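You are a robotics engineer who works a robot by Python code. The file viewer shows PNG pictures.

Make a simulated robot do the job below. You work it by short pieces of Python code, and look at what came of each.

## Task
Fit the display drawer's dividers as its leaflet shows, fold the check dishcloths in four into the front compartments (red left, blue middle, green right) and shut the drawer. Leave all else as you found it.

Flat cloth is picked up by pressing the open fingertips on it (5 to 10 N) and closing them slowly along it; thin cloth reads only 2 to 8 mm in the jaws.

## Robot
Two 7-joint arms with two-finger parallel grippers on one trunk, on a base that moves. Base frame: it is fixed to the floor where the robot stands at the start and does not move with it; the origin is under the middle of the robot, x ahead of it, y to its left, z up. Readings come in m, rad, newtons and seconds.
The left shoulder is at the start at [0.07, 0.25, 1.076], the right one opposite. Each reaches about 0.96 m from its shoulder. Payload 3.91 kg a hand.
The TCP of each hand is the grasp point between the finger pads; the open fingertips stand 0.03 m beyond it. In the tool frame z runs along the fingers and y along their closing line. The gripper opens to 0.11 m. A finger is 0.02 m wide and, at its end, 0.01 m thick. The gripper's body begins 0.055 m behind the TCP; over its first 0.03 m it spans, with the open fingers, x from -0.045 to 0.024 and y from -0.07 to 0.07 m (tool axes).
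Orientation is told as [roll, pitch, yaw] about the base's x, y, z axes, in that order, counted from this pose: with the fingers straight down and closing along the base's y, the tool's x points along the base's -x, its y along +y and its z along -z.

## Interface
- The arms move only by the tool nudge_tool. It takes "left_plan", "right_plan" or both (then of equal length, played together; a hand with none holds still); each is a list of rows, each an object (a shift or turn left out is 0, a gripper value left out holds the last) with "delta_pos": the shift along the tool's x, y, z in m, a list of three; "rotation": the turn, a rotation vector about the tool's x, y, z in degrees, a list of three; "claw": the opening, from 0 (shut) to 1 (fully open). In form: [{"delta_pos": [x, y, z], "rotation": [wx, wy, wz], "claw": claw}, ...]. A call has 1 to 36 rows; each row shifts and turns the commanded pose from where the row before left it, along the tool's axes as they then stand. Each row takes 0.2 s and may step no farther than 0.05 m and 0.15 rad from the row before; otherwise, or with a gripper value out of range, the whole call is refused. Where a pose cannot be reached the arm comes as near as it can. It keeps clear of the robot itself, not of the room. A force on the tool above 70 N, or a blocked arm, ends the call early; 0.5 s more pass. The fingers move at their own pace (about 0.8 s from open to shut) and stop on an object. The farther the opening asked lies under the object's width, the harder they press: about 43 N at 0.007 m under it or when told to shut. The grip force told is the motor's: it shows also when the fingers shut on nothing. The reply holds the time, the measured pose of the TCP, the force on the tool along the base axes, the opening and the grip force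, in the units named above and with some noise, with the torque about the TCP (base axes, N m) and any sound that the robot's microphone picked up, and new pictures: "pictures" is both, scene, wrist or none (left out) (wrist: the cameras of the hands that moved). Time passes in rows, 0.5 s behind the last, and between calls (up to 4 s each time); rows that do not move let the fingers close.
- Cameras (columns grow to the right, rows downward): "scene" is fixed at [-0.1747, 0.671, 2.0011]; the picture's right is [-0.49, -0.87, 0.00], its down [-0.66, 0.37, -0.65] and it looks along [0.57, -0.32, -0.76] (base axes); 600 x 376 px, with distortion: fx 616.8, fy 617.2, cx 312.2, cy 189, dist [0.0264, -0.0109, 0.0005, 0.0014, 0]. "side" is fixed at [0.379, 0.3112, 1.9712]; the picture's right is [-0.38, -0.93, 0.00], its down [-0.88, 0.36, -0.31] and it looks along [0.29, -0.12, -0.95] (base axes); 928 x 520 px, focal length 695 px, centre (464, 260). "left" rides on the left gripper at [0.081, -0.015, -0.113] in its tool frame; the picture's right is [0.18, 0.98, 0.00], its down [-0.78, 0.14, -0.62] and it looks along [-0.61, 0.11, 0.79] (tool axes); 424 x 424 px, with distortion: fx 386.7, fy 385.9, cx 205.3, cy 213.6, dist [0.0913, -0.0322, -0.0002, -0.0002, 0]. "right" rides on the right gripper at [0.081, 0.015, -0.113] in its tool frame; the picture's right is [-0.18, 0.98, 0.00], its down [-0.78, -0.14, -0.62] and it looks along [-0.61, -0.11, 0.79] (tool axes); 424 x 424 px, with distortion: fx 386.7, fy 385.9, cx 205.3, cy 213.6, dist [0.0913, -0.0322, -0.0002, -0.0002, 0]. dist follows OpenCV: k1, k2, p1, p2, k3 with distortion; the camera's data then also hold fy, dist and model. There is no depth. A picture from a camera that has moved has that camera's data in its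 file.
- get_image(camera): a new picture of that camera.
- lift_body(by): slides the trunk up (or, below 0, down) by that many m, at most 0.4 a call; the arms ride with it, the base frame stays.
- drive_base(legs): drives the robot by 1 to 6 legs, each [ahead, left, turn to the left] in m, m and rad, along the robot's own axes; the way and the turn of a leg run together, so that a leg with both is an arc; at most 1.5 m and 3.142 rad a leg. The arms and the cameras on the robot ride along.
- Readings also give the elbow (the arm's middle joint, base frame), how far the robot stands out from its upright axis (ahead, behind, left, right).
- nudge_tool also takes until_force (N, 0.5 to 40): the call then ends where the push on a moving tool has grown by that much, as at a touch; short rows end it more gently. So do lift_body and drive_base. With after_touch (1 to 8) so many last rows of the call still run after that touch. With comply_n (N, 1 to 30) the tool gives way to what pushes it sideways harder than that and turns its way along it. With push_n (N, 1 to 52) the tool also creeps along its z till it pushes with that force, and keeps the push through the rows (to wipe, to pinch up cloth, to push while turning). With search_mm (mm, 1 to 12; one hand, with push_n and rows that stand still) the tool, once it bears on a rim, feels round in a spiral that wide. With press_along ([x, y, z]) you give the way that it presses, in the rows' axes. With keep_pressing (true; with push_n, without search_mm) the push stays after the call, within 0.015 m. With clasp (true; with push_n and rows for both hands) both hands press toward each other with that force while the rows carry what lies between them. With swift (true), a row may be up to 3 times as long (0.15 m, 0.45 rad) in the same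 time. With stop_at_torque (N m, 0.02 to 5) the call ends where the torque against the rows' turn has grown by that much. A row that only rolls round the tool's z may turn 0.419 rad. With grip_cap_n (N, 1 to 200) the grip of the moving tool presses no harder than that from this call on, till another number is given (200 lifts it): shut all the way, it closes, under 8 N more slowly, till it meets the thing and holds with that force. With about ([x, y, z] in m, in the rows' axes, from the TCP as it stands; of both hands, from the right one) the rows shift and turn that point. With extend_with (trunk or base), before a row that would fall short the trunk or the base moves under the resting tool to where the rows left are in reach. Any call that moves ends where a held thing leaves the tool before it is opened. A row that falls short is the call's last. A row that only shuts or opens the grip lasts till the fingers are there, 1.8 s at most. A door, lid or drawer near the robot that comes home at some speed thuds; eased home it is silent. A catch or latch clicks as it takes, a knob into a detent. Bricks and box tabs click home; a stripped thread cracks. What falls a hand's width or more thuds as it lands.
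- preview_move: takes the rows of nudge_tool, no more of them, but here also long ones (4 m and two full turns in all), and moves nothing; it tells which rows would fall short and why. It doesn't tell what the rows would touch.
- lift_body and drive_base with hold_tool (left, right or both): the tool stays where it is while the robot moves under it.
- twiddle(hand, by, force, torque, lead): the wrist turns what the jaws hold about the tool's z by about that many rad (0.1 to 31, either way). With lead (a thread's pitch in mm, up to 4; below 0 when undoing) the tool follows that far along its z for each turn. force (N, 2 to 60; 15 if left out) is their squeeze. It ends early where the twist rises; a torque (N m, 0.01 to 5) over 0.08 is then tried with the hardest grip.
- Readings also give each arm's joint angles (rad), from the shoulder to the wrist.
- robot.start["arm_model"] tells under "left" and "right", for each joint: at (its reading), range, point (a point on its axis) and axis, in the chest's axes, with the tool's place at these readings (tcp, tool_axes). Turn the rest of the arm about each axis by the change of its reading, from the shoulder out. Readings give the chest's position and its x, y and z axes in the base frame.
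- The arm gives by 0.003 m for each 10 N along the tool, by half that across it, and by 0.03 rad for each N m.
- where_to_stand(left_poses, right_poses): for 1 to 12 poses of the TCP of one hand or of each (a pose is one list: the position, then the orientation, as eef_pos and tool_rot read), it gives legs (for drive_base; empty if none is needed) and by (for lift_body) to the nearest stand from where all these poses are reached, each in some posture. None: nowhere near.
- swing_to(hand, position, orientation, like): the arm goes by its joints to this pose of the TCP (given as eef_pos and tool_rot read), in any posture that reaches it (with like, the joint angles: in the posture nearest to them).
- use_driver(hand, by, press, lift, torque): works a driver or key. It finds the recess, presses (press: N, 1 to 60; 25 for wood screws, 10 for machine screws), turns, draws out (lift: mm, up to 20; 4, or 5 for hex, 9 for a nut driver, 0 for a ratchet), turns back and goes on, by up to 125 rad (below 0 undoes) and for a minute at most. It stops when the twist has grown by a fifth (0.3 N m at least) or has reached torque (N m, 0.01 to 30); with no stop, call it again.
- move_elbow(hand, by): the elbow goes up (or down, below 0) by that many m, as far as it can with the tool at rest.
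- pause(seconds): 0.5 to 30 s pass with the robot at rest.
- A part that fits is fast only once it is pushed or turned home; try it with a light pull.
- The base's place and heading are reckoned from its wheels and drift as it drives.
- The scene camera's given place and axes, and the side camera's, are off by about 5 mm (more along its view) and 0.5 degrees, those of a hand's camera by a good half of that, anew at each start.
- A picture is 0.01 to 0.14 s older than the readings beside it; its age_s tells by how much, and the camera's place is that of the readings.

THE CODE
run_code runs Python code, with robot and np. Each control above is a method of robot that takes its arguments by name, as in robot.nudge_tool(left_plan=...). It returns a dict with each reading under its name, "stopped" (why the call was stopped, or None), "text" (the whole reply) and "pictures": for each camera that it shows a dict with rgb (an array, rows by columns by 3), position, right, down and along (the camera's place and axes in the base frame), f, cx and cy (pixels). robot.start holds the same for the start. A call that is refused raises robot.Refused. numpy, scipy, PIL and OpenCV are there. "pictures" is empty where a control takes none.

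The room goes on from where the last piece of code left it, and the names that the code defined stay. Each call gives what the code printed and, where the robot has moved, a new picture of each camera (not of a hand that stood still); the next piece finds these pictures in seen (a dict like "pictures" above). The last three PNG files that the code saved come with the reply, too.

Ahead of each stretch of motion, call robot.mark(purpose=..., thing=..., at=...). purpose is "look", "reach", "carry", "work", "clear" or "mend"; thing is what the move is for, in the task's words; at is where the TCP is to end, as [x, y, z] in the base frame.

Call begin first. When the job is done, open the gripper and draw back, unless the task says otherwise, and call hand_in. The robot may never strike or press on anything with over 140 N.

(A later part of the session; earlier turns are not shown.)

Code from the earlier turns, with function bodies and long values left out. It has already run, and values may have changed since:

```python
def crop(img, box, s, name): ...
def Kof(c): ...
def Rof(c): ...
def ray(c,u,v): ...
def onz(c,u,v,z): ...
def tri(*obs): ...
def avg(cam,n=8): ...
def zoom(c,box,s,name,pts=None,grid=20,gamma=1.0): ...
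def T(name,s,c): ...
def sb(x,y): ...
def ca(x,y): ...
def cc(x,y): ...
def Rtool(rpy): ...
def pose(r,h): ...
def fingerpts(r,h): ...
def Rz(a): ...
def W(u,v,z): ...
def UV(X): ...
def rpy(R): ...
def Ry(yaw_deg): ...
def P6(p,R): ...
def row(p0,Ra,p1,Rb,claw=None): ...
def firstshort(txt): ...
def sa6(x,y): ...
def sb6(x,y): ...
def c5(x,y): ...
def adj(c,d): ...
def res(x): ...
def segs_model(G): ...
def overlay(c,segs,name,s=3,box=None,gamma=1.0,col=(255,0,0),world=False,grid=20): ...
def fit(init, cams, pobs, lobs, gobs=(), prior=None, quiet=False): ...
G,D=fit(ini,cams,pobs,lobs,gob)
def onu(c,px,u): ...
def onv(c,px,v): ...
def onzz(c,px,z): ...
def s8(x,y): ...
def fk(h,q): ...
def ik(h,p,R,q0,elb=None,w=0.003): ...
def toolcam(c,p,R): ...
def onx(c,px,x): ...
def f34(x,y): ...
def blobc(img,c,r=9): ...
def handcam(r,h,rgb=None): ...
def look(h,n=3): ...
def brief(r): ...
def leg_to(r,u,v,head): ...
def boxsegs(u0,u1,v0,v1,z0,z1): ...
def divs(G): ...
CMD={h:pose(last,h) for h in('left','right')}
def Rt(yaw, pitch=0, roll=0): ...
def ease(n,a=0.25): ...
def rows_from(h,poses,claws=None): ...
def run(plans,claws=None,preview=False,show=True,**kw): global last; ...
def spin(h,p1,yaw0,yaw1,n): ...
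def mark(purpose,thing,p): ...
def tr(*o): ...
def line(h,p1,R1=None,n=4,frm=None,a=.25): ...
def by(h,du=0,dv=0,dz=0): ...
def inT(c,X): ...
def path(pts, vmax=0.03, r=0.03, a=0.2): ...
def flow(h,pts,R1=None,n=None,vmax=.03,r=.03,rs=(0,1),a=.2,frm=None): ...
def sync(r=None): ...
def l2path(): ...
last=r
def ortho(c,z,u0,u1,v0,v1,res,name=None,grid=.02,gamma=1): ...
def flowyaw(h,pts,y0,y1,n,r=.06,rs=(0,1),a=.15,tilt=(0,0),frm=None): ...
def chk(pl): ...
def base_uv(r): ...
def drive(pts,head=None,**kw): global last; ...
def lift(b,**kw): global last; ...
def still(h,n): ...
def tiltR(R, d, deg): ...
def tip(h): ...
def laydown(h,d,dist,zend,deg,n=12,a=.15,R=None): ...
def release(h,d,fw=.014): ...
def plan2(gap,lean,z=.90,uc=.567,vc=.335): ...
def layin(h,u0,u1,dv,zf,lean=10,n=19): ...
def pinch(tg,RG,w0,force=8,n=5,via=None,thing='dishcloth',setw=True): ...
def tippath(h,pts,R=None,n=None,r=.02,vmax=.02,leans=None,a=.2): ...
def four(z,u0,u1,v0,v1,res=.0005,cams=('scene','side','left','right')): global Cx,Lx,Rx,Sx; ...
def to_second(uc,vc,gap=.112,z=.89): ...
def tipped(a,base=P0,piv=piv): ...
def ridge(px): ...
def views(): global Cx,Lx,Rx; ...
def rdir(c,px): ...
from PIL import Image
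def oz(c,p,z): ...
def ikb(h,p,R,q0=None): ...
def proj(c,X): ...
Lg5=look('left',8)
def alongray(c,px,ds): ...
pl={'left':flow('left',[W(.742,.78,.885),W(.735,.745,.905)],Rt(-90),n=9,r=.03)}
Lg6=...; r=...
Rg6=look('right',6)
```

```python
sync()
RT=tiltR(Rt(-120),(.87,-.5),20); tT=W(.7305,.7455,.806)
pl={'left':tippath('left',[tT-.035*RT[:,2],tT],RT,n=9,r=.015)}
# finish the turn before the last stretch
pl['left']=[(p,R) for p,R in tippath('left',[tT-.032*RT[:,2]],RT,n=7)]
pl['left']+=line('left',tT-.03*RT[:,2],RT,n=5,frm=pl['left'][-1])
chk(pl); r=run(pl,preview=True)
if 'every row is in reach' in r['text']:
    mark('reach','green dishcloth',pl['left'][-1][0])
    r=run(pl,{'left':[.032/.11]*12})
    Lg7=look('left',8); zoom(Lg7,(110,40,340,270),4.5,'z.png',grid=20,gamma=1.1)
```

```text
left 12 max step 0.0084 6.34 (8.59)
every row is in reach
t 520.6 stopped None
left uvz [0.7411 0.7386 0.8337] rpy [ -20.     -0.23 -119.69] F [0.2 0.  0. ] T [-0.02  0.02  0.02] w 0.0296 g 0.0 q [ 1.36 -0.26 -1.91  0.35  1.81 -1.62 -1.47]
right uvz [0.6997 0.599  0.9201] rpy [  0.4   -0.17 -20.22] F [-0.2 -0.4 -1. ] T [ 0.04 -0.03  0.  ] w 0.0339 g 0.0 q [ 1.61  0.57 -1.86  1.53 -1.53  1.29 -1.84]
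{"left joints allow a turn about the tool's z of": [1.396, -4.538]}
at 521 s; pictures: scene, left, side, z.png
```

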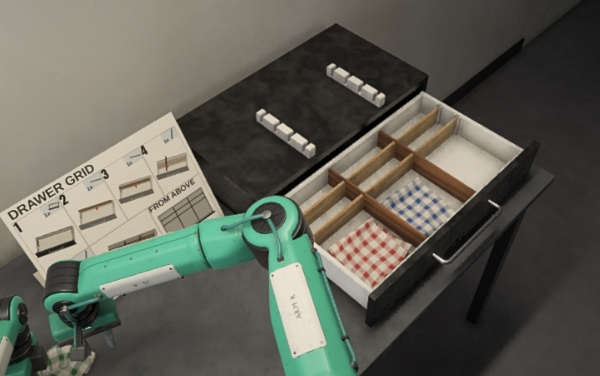

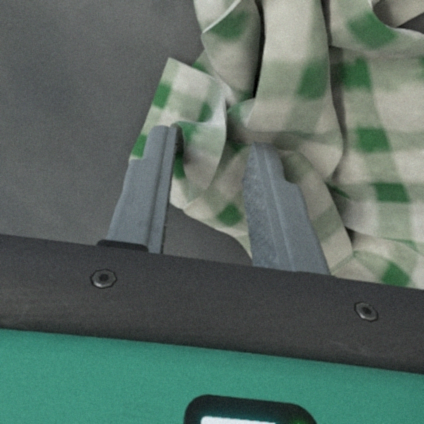

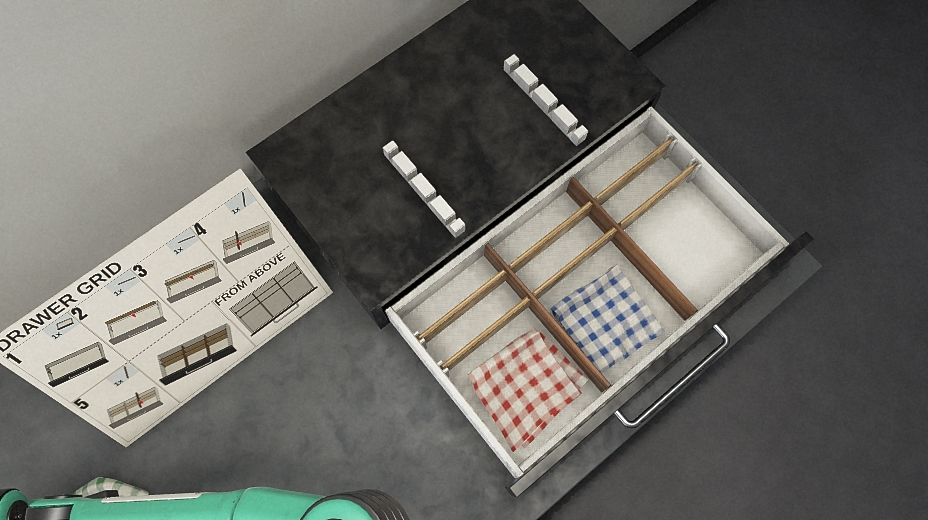

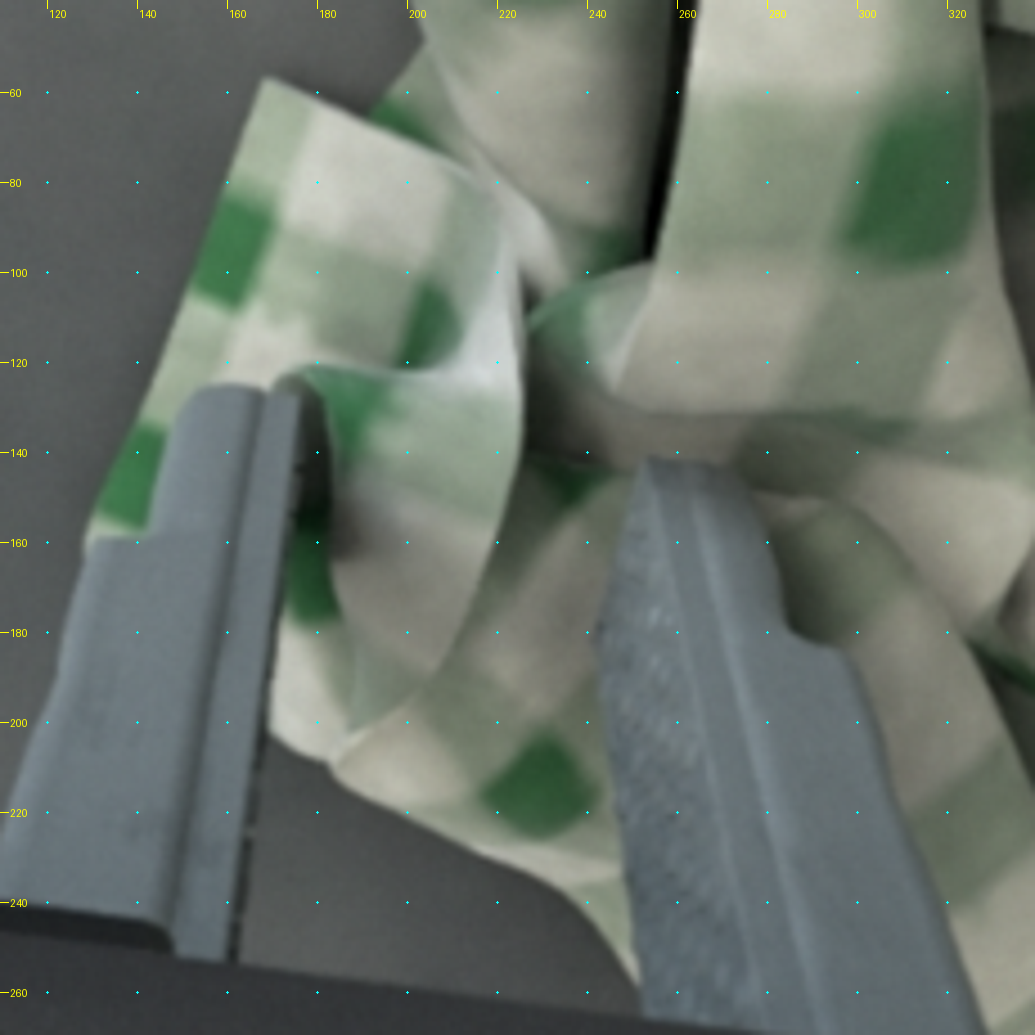

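```python
for n_,a,b in [('B',(190,-1),(168.5,57)),('g9',(197,53),(205,112)),('g8',(197,72),(187,130)),('s56',(226,79),(225,128)),('s68',(220,97),(221,156)),('s86',(196,126),(206,190)),('g7',(229,108),(236,146)),('g6',(202,149),(229,214))]:
    X,e=tr((Lg6,a),(Lg7,b)); print(n_,X,e,'tool',np.round(Lg7['R'].T@(W(*X)-Lg7['p']),4))
```

```text
B [0.7185 0.7833 0.7874] [0.0001, 0.0001] tool [ 0.0268 -0.0226  0.0574]
g9 [0.7263 0.7578 0.7862] [0.0, 0.0] tool [ 0.0085 -0.0039  0.052 ]
g8 [0.7271 0.7567 0.8096] [0.0015, 0.0015] tool [ 0.0078 -0.0107  0.0296]
s56 [0.7428 0.755  0.8091] [0.0008, 0.0008] tool [0.0141 0.003  0.0251]
s68 [0.7408 0.747  0.8157] [0.0005, 0.0005] tool [0.0062 0.0029 0.0181]
s86 [0.7306 0.7322 0.8181] [0.0027, 0.0027] tool [-0.0117  0.0007  0.0165]
g7 [0.7469 0.7459 0.8157] [0.0042, 0.0042] tool [0.0083 0.0084 0.0162]
g6 [0.7363 0.7185 0.8165] [0.0032, 0.0032] tool [-0.0208  0.0122  0.014 ]
at 521 s; pictures: none, as the robot has not moved
```

```python
p,R=CMD['left']; p1=p+.004*R[:,2]-.002*R[:,1]
a=[(p+.5*(p1-p),R)]+[(p1,R)]*4
pl={'left':a+flow('left',[W(.737,.75,.88),W(.73,.81,.945)],Rt(-90),n=12,r=.04,frm=(p1,R))}
chk(pl); r=run(pl,preview=True)
if 'every row is in reach' in r['text']:
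    mark('work','green dishcloth',pl['left'][-1][0])
    r=run(pl,{'left':[.03/.11,.018/.11,.008/.11,0,0]+[0]*12})
    Lg8=look('left',6); Rg8=look('right',6)
    im=np.hstack([Lg8['rgb'],Rg8['rgb']])
    Image.fromarray(im).resize((1696,848),Image.LANCZOS).save('lr.png')
```

```text
left 17 max step 0.0139 3.68 (8.59)
every row is in reach
t 524.9 stopped None
left uvz [0.7298 0.81   0.9445] rpy [ -0.23   0.11 -89.9 ] F [-0.  -0.1 -0.1] T [-0.01  0.01 -0.03] w 0.0026 g 33.9 q [ 1.68  0.23 -1.93  1.27  1.77 -1.28 -0.57]
right uvz [0.6998 0.5995 0.9202] rpy [  0.4   -0.29 -20.22] F [-0.  -0.1 -1.2] T [ 0.01 -0.01  0.  ] w 0.0339 g 0.0 q [ 1.61  0.57 -1.86  1.52 -1.54  1.29 -1.85]
{"left joints allow a turn about the tool's z of": [2.443, -3.84]}
at 525 s; pictures: scene, left, side, lr.png
```

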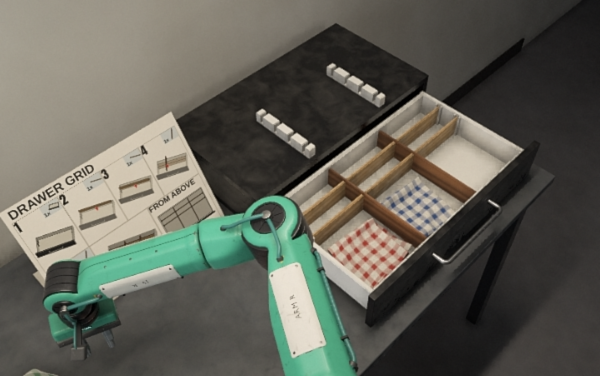

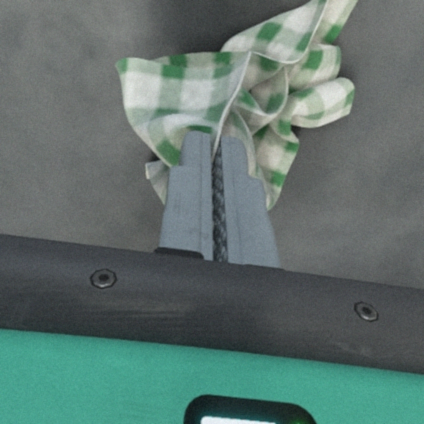

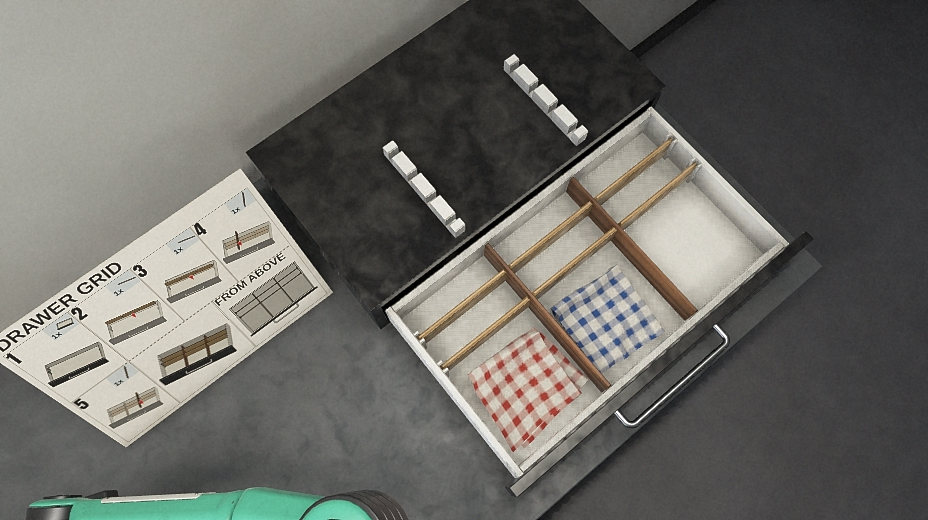

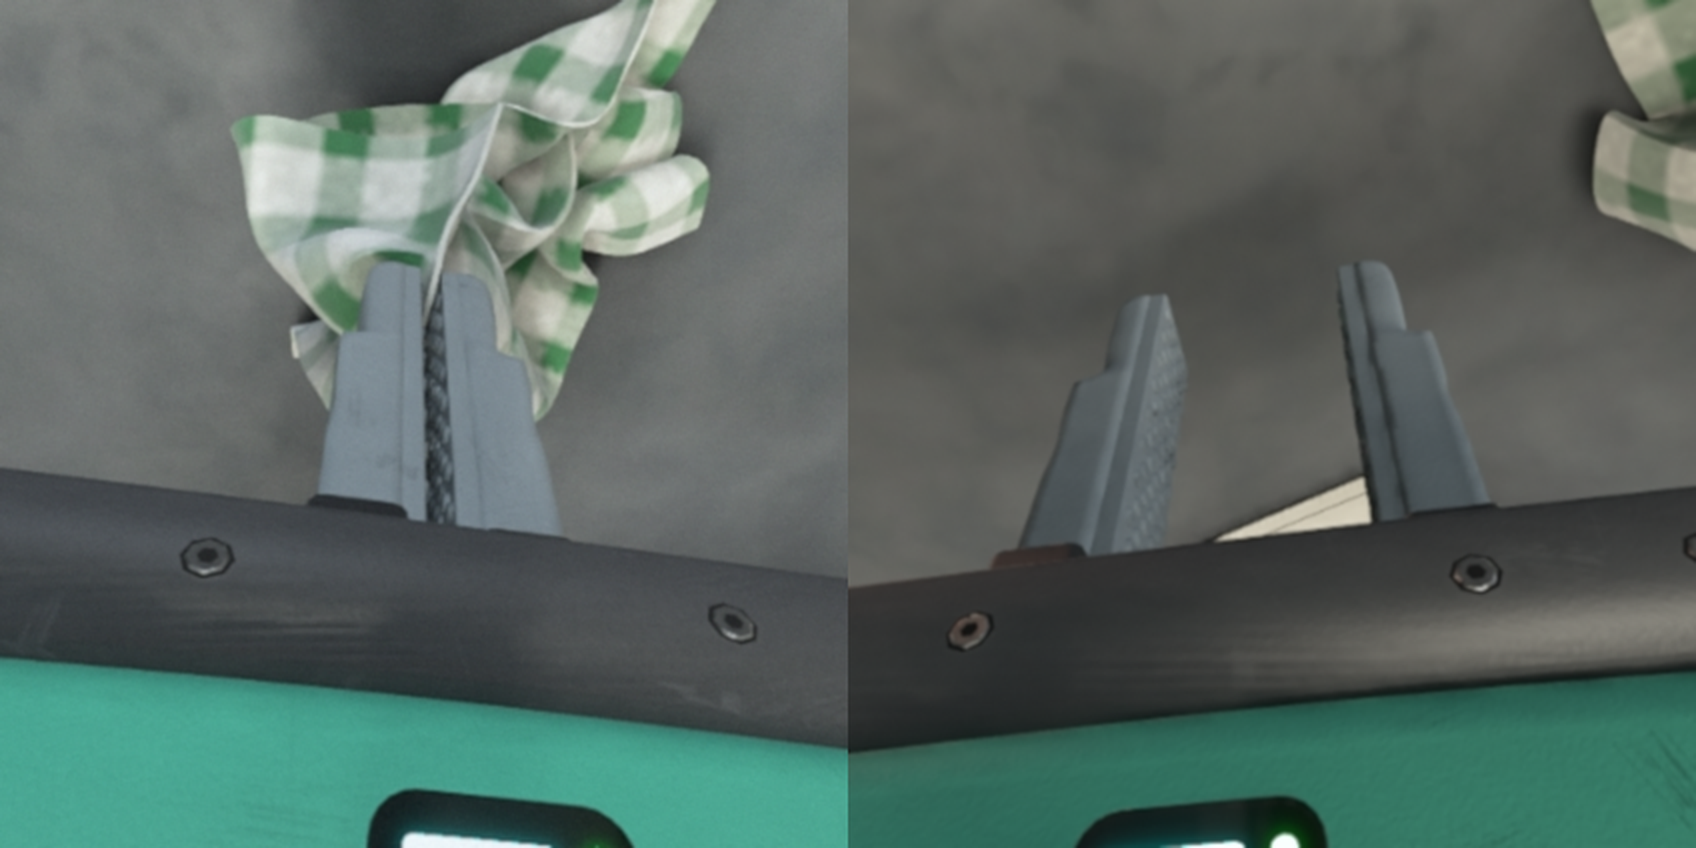

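```python
sync()
RA=tiltR(Rt(385),(-.9,-.42),25)
n=12
pl={'left':line('left',W(.72,.82,1.075),Rt(-90),n=n),'right':line('right',W(.60,.70,.93),RA,n=n)}
chk(pl); r=run(pl,preview=True)
if 'every row is in reach' in r['text']:
    mark('work','green dishcloth',pl['left'][-1][0])
    r=run(pl,{'left':[0]*n})
    Lg9=look('left',6); Rg9=look('right',6)
    im=np.hstack([Lg9['rgb'],Rg9['rgb']])
    Image.fromarray(im).resize((1696,848),Image.LANCZOS).save('lr.png')
```

```text
left 12 max step 0.0143 0.03 (8.59)
right 12 max step 0.0155 5.58 (8.59)
every row is in reach
t 527.9 stopped None
left uvz [0.7197 0.8203 1.0755] rpy [  0.11  -0.17 -89.84] F [-0.1  0.   0.1] T [-0.01  0.01 -0.04] w 0.0026 g 34.3 q [ 1.87  0.29 -1.87  1.34  1.9  -1.43 -0.58]
right uvz [0.5995 0.7009 0.9295] rpy [  0.11 -24.52  24.87] F [-0.2 -0.9 -1.8] T [ 0.15 -0.12  0.04] w 0.0339 g 0.0 q [ 1.64  0.58 -1.93  2.04 -2.09  1.06 -1.94]
{"left joints allow a turn about the tool's z of": [2.443, -3.84], "right joints allow a turn about the tool's z of": [5.934, -1.396]}
at 531 s; pictures: scene, right, left, side, lr.png
```

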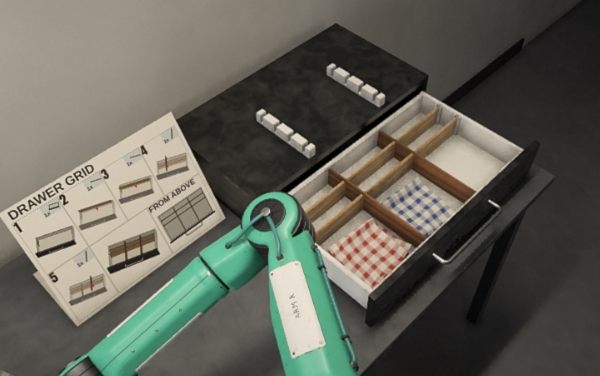

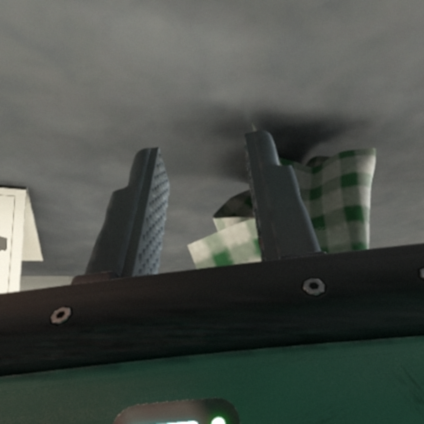

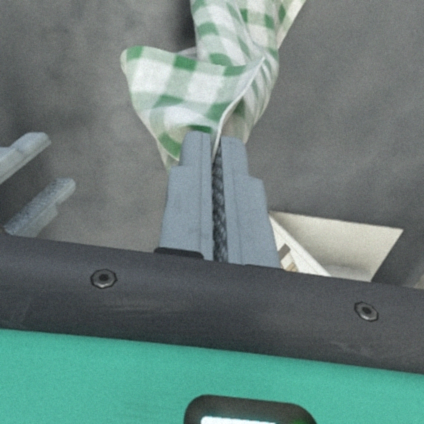

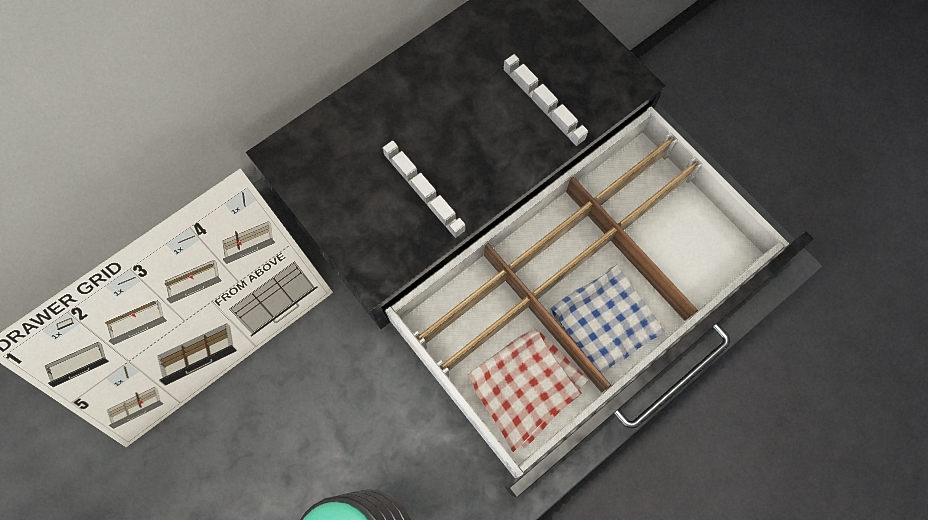

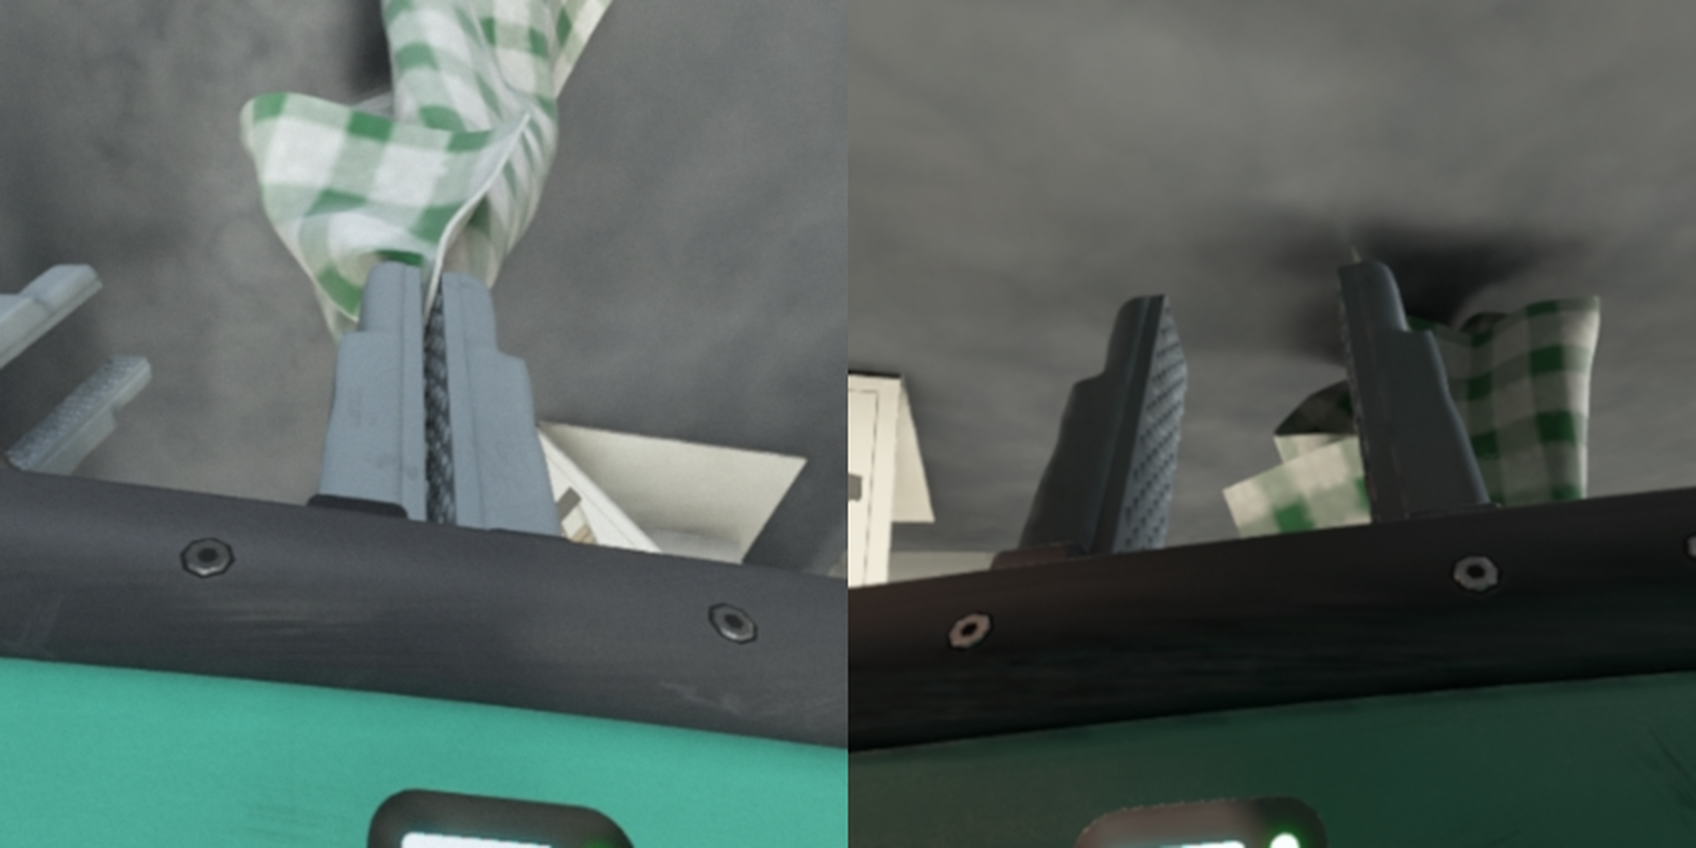

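```python
zoom(Rg9,(170,120,390,290),5,'z.png',gamma=.6,grid=10)
for d_ in (.28,.30,.32,.34): print(d_,alongray(Rg9,(188,245),[d_]),alongray(Rg9,(376,149),[d_]),alongray(Rg9,(213,218),[d_]))
print(UV(Rg9['position']))
print(ikb('right',*CMD['right']))
for ang in (270,285,300):
  d=(np.cos(np.radians(ang)),np.sin(np.radians(ang)))
  for lean in (45,55):
   for y in (ang-180,ang):
    R=tiltR(Rt(y),d,lean); t=W(.76,.76,.86); p=t-.03*R[:,2]
    best=None
    for q7 in (-2.5,-1,.5,2.5):
        q0=np.array(last['right_joint angles']); q0[6]=q7
        s=ikb('right',p,R,q0)
        if best is None or s[1]+s[2]*.005<best[1]+best[2]*.005: best=s
    print(ang,lean,y,np.round(best[0],2),round(best[1],4),round(best[2],1),best[3])
```

```text
0.28 [array([0.7325, 0.7292, 0.8875])] [array([0.648 , 0.8355, 0.8508])] [array([0.7194, 0.7454, 0.871 ])]
0.3 [array([0.7503, 0.7339, 0.8795])] [array([0.6597, 0.8478, 0.8402])] [array([0.7362, 0.7513, 0.8619])]
0.32 [array([0.768 , 0.7386, 0.8716])] [array([0.6714, 0.8601, 0.8297])] [array([0.753 , 0.7572, 0.8528])]
0.34 [array([0.7857, 0.7433, 0.8636])] [array([0.683 , 0.8724, 0.8191])] [array([0.7698, 0.7631, 0.8437])]
[0.4842 0.6631 0.9987]
(array([ 1.6395,  0.5786, -1.9357,  2.0268, -2.0914,  1.0517, -1.9508]), np.float64(5.251680359413577e-07), np.float64(8.458624358965998e-05), array([0.4655, 0.3202, 1.22  ]))
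270 45 90 [ 1.27  0.42 -1.55  1.14 -1.05  0.92  1.98] 0.0 0.0 [0.4778 0.3777 1.0948]
270 45 270 [ 1.26  0.42 -1.53  1.14 -1.07  0.93 -1.15] 0.0 0.0 [0.4768 0.3779 1.0913]
270 55 90 [ 1.18  0.44 -1.45  1.1  -0.92  0.91  1.81] 0.0 0.0 [0.4644 0.3708 1.0652]
270 55 270 [ 1.17  0.44 -1.43  1.1  -0.94  0.92 -1.33] 0.0 0.0 [0.4631 0.3713 1.0615]
285 45 105 [ 1.25  0.31 -1.46  0.91 -1.03  1.21  1.69] 0.0001 0.0 [0.4892 0.4203 1.0845]
285 45 285 [ 1.25  0.31 -1.44  0.91 -1.04  1.22 -1.45] 0.0001 0.0 [0.4886 0.4207 1.0823]
285 55 105 [ 1.18  0.3  -1.36  0.82 -0.92  1.26  1.56] 0.0001 0.0 [0.4815 0.4241 1.0601]
285 55 285 [ 1.18  0.3  -1.34  0.82 -0.94  1.27 -1.58] 0.0001 0.0 [0.4809 0.4247 1.0581]
300 45 120 [ 1.26  0.14 -1.36  0.6  -1.09  1.51  1.4 ] 0.0001 0.0 [0.5013 0.4853 1.0836]
300 45 300 [ 1.25  0.14 -1.35  0.6  -1.1   1.51 -1.74] 0.0001 0.0 [0.5011 0.4857 1.0828]
300 55 120 [ 1.22  0.06 -1.21  0.37 -1.08  1.64  1.26] 0.0003 0.0 [0.4995 0.5187 1.0723]
300 55 300 [ 1.22  0.06 -1.21  0.36 -1.09  1.64 -1.88] 0.0003 0.0 [0.4995 0.5191 1.0721]
at 531 s; pictures: z.png
```

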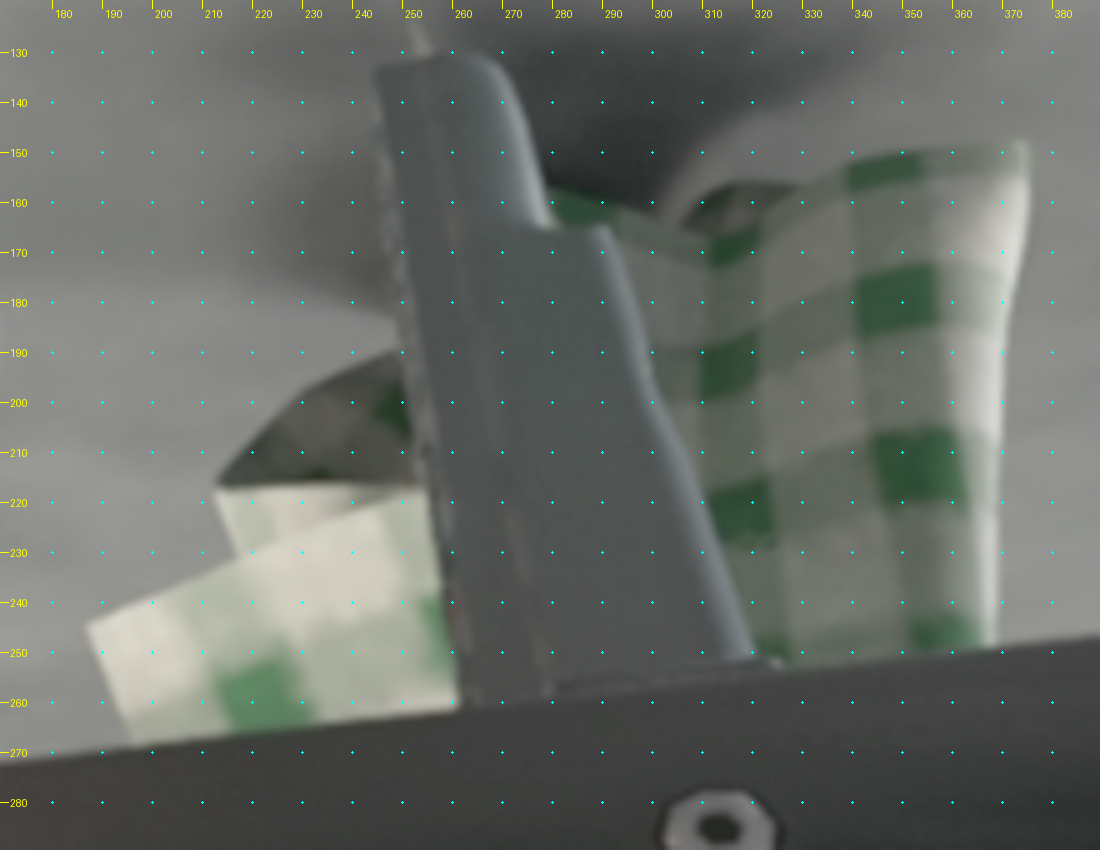

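```python
sync()
RA=tiltR(Rt(270),(0,-1),50)
pl={'right':flow('right',[W(.66,.65,.95),W(.72,.70,.925)-.03*RA[:,2]],RA,n=20,r=.05,a=.12)}
chk(pl); r=run(pl,preview=True)
if 'every row is in reach' in r['text']:
    mark('reach','green dishcloth',pl['right'][-1][0])
    r=run(pl,{'right':[.04/.11]*20})
    Lg10=look('left',6); Rg10=look('right',6)
    im=np.hstack([Lg10['rgb'],Rg10['rgb']])
    Image.fromarray(im).resize((1696,848),Image.LANCZOS).save('lr.png')
```

```text
right 20 max step 0.0077 7.28 (8.59)
every row is in reach
t 534.9 stopped None
left uvz [0.7196 0.8198 1.0753] rpy [  0.11  -0.17 -89.9 ] F [-0.1  0.1  0.1] T [-0.01  0.   -0.04] w 0.0026 g 33.8 q [ 1.87  0.29 -1.87  1.34  1.9  -1.44 -0.58]
right uvz [0.7203 0.6765 0.9446] rpy [  0.4   49.9  -89.49] F [-0.7  0.4 -1.4] T [ 0.1  -0.06 -0.07] w 0.04 g 0.0 q [ 1.37  0.67 -1.6   1.43 -0.92  0.88 -1.16]
{"right joints allow a turn about the tool's z of": [4.887, -1.92]}
at 535 s; pictures: scene, right, side, lr.png
```

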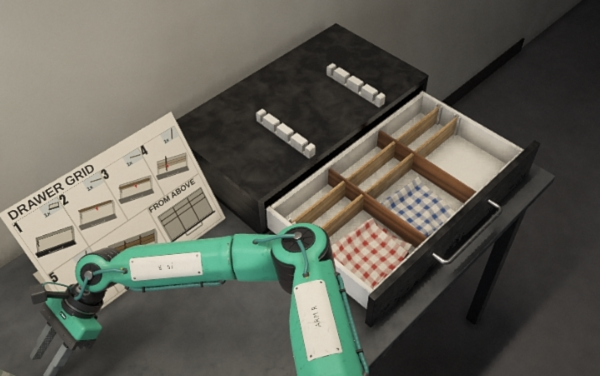

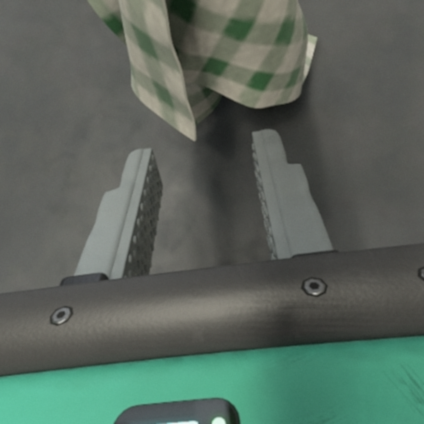

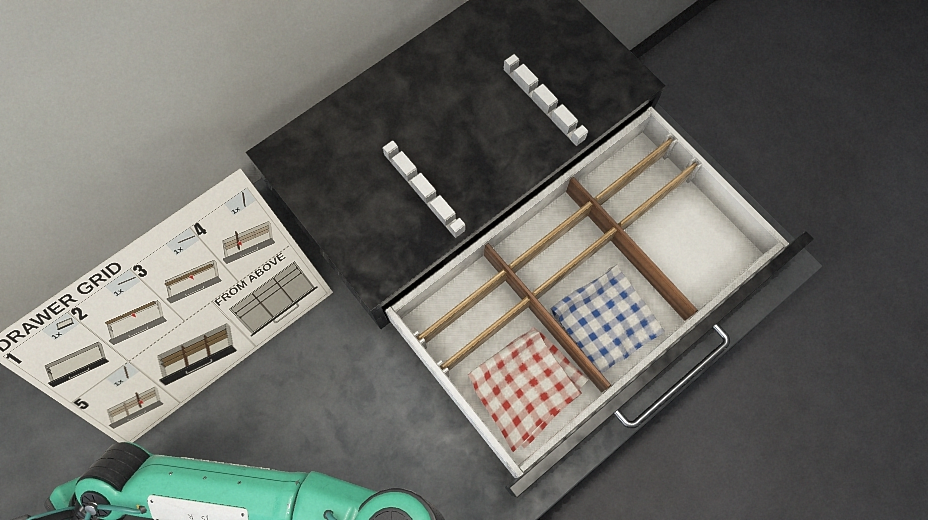

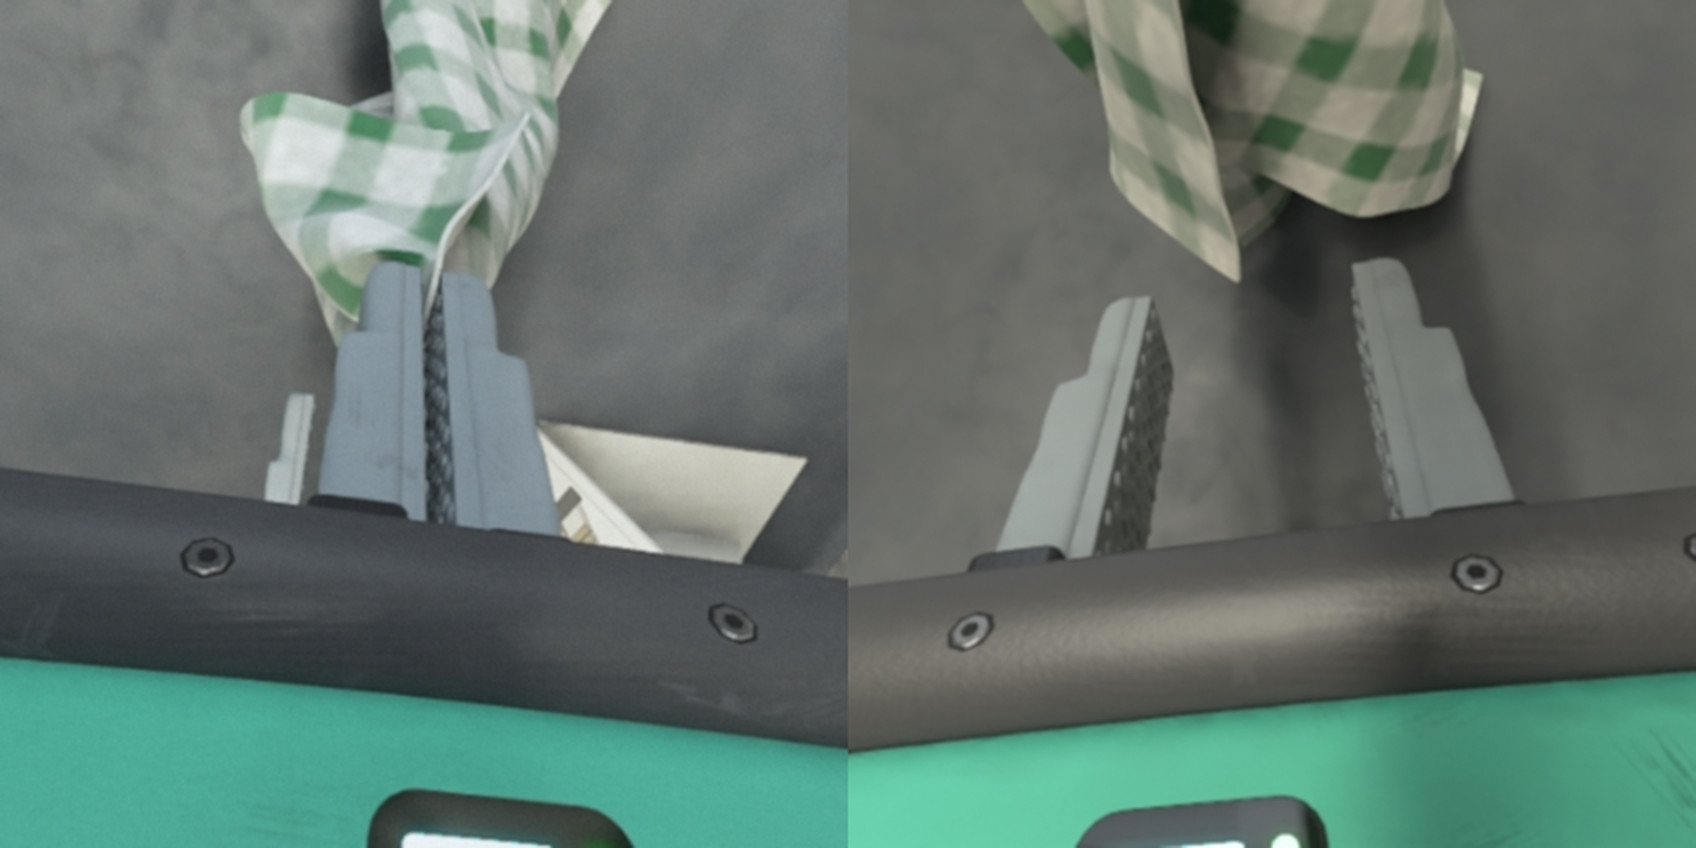

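```python
zoom(Rg10,(70,0,330,160),6,'z.png',gamma=.8,grid=10)
# epipolar lines of features seen in the earlier picture
pts=[]
for px in [(188,245),(222,259),(210,235),(251,219),(213,217)]:
    pts+=list(proj(Rg10,[W(*x) for x in alongray(Rg9,px,np.arange(.24,.36,.01))]))
zoom(Rg10,(70,0,330,160),6,'z.png',gamma=.8,grid=10,pts=pts)
print(tr((Rg9,(188,245)),(Rg10,(195,141))))
print(tr((Rg9,(222,259)),(Rg10,(163,94))))
print(tr((Rg9,(213,217)),(Rg10,(196,123))))
```

```text
(array([0.7139, 0.7226, 0.8951]), [0.0018, 0.0018])
(array([0.7024, 0.7422, 0.9091]), [0.001, 0.001])
(array([0.7132, 0.7422, 0.8731]), [0.0012, 0.0012])
at 535 s; pictures: z.png
```

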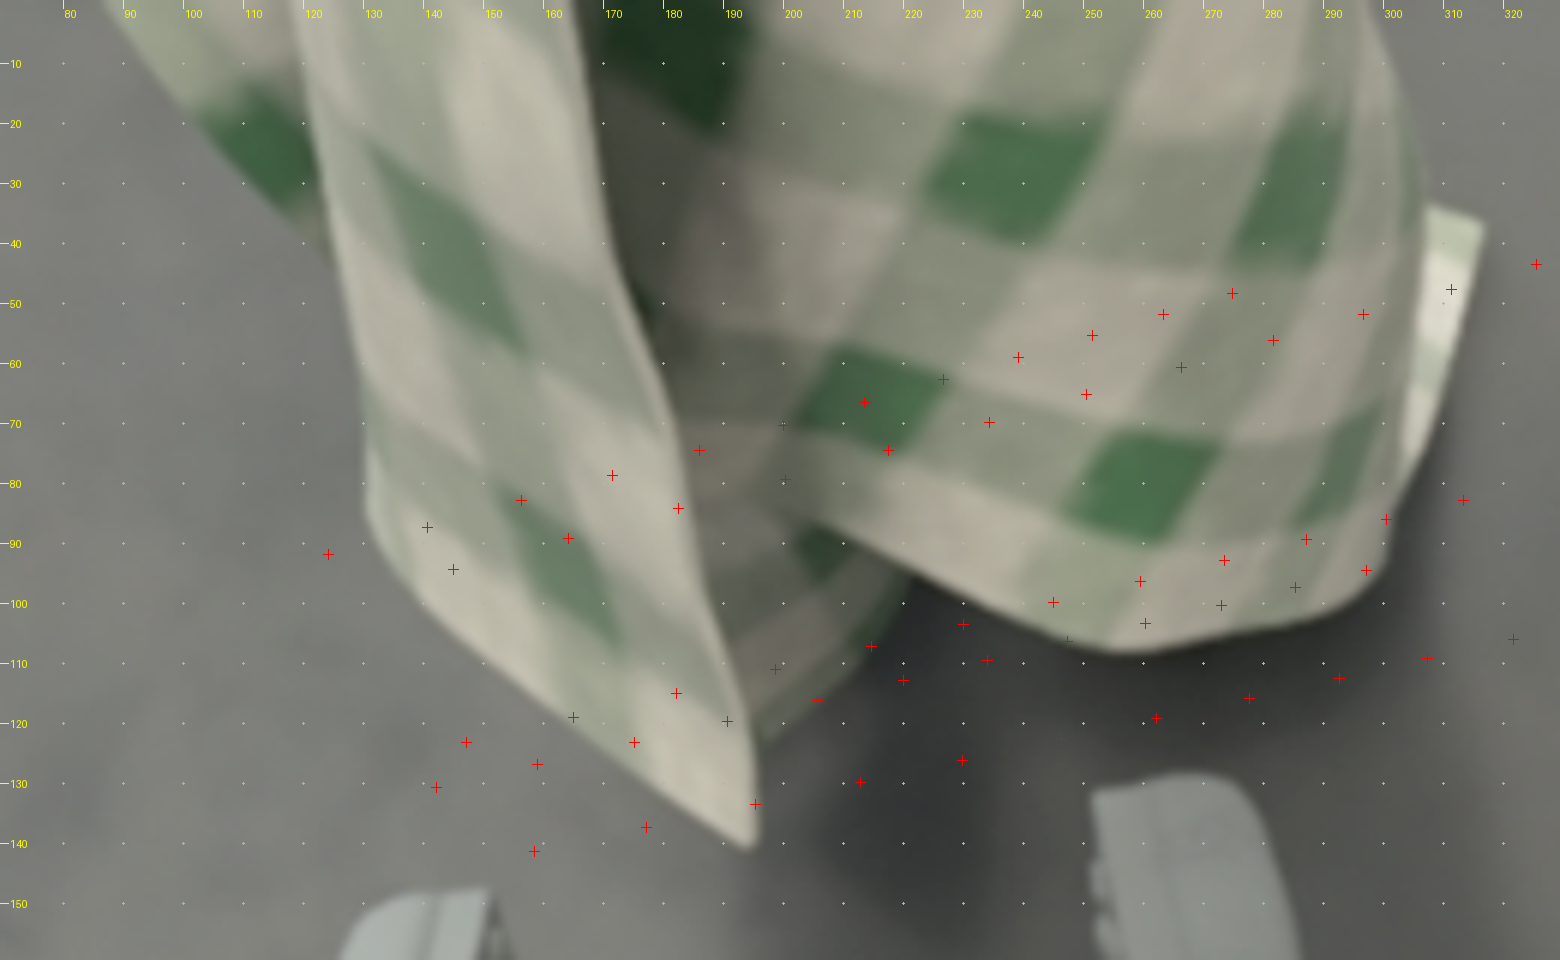

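```python
sync()
ang=290; d=(np.cos(np.radians(ang)),np.sin(np.radians(ang)))
RA=tiltR(Rt(ang),d,60); tA=W(.7025,.7475,.907)
a=tippath('right',[tA-.040*RA[:,2]],RA,n=4)
pl={'right':a+line('right',tA-.03*RA[:,2],RA,n=6,frm=a[-1])}
chk(pl); r=run(pl,preview=True)
if 'every row is in reach' in r['text']:
    mark('reach','green dishcloth',pl['right'][-1][0])
    r=run(pl,{'right':[.03/.11]*10})
    Rg11=look('right',6); zoom(Rg11,(100,40,330,270),4.5,'z.png',grid=20,gamma=.9)
```

```text
right 10 max step 0.0086 6.84 (8.59)
every row is in reach
t 537.2 stopped None
left uvz [0.7197 0.8202 1.0752] rpy [  0.11  -0.17 -89.9 ] F [ 0.1 -0.  -0.1] T [-0.    0.03 -0.03] w 0.0026 g 33.9 q [ 1.87  0.29 -1.87  1.34  1.9  -1.43 -0.58]
right uvz [0.7111 0.7242 0.9226] rpy [ -0.4   60.22 -70.41] F [-0.3  0.9 -1.2] T [0.06 0.02 0.  ] w 0.0301 g 0.1 q [ 1.25  0.48 -1.48  1.14 -0.74  1.2  -1.56]
{"right joints allow a turn about the tool's z of": [5.061, -1.571]}
at 537 s; pictures: scene, right, side, z.png
```

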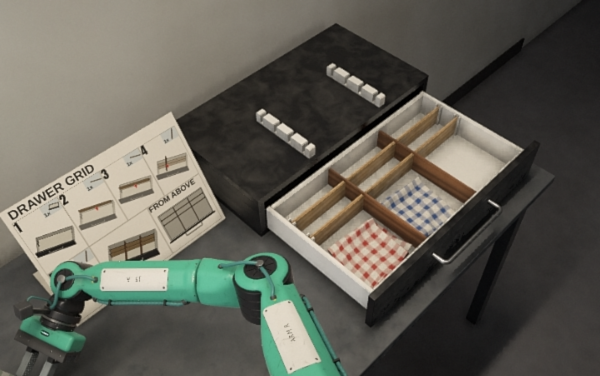

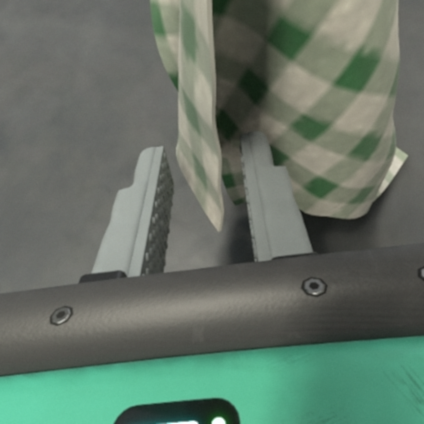

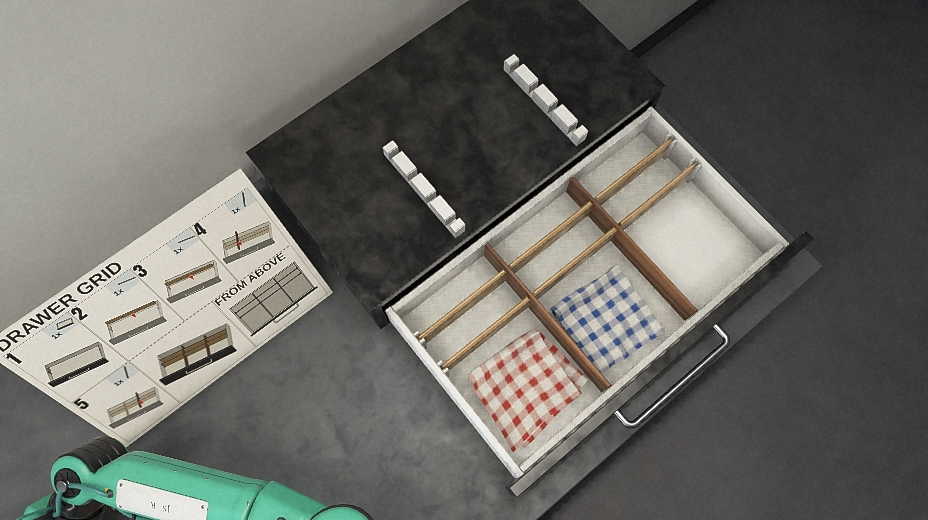

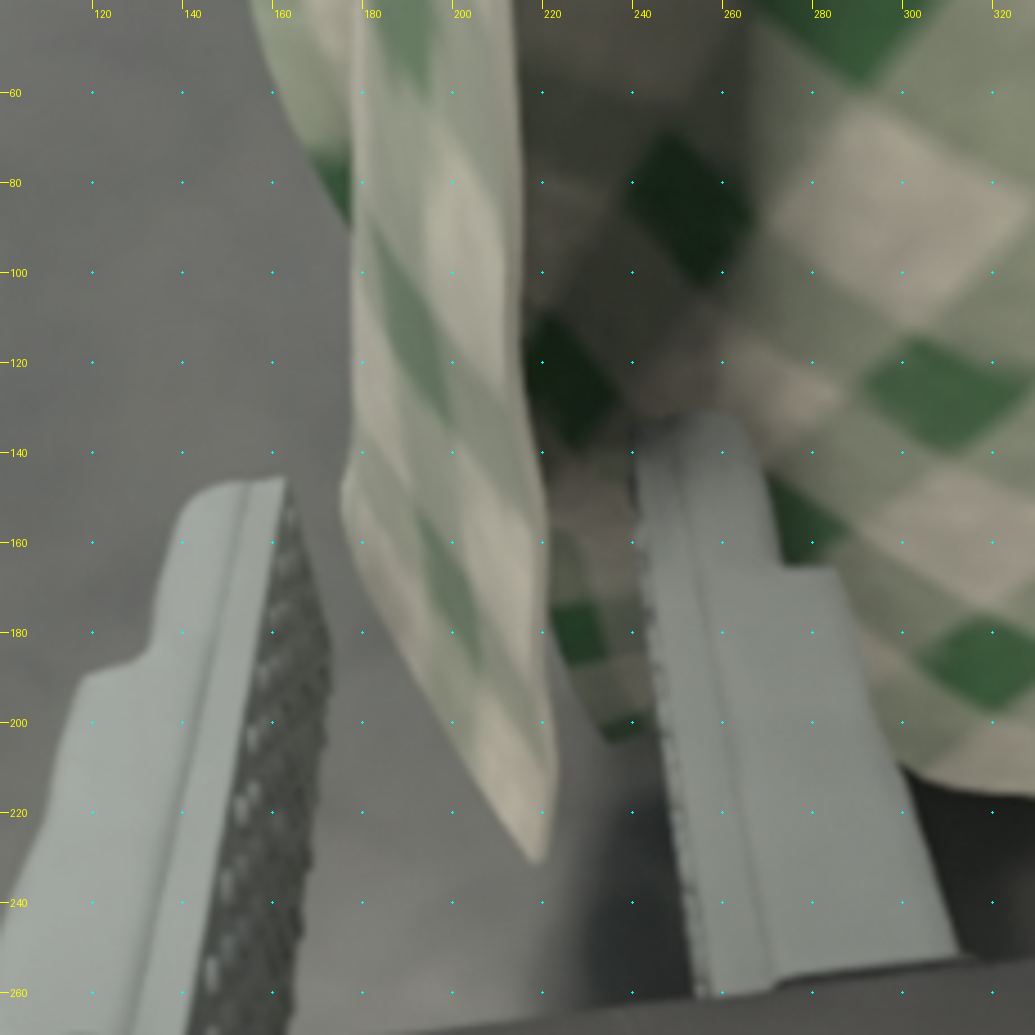

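```python
sync(); n=17
pl={'right':still('right',4)+flow('right',[W(.70,.67,1.0),W(.62,.64,1.13)],Rt(270),n=n,r=.08,a=.2),
    'left':still('left',4)+flow('left',[W(.71,.82,1.09),W(.62,.822,1.13)],Rt(-90),n=n,r=.08)}
print([round(float(np.linalg.norm((a[0]+.02*a[1][:,2])-(b[0]+.02*b[1][:,2]))),3) for a,b in zip(pl['left'],pl['right'])])
chk(pl); r=run(pl,preview=True)
if 'every row is in reach' in r['text']:
    mark('work','green dishcloth',pl['right'][-1][0])
    r=run(pl,{'right':[.016/.11,.006/.11,0,0]+[0]*n,'left':[0]*(n+4)})
    Lg12=look('left',6); Rg12=look('right',6)
    im=np.hstack([Lg12['rgb'],Rg12['rgb']])
    Image.fromarray(im).resize((1696,848),Image.LANCZOS).save('lr.png')
```

```text
[0.164, 0.164, 0.164, 0.164, 0.164, 0.164, 0.164, 0.163, 0.163, 0.163, 0.163, 0.163, 0.164, 0.166, 0.167, 0.169, 0.172, 0.175, 0.179, 0.181, 0.182]
right 21 max step 0.0178 4.56 (8.59)
left 21 max step 0.0083 0.02 (8.59)
every row is in reach
t 542.5 stopped None
left uvz [0.6199 0.8206 1.13  ] rpy [ -0.11  -0.17 -90.12] F [ 0.4 -4.9  0.4] T [-0.22  0.12 -0.06] w 0.0026 g 33.7 q [ 1.99  0.4  -1.81  1.67  1.95 -1.46 -0.36]
right uvz [0.6189 0.6411 1.1296] rpy [  0.4   -0.11 -90.12] F [ 0.3  5.2 -1.2] T [ 0.07 -0.02  0.04] w 0.0019 g 43.3 q [ 2.02  0.59 -1.84  1.77 -1.22  1.48 -0.45]
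{"left joints allow a turn about the tool's z of": [2.618, -3.84], "right joints allow a turn about the tool's z of": [3.84, -2.618]}
at 544 s; pictures: scene, right, left, side, lr.png
```

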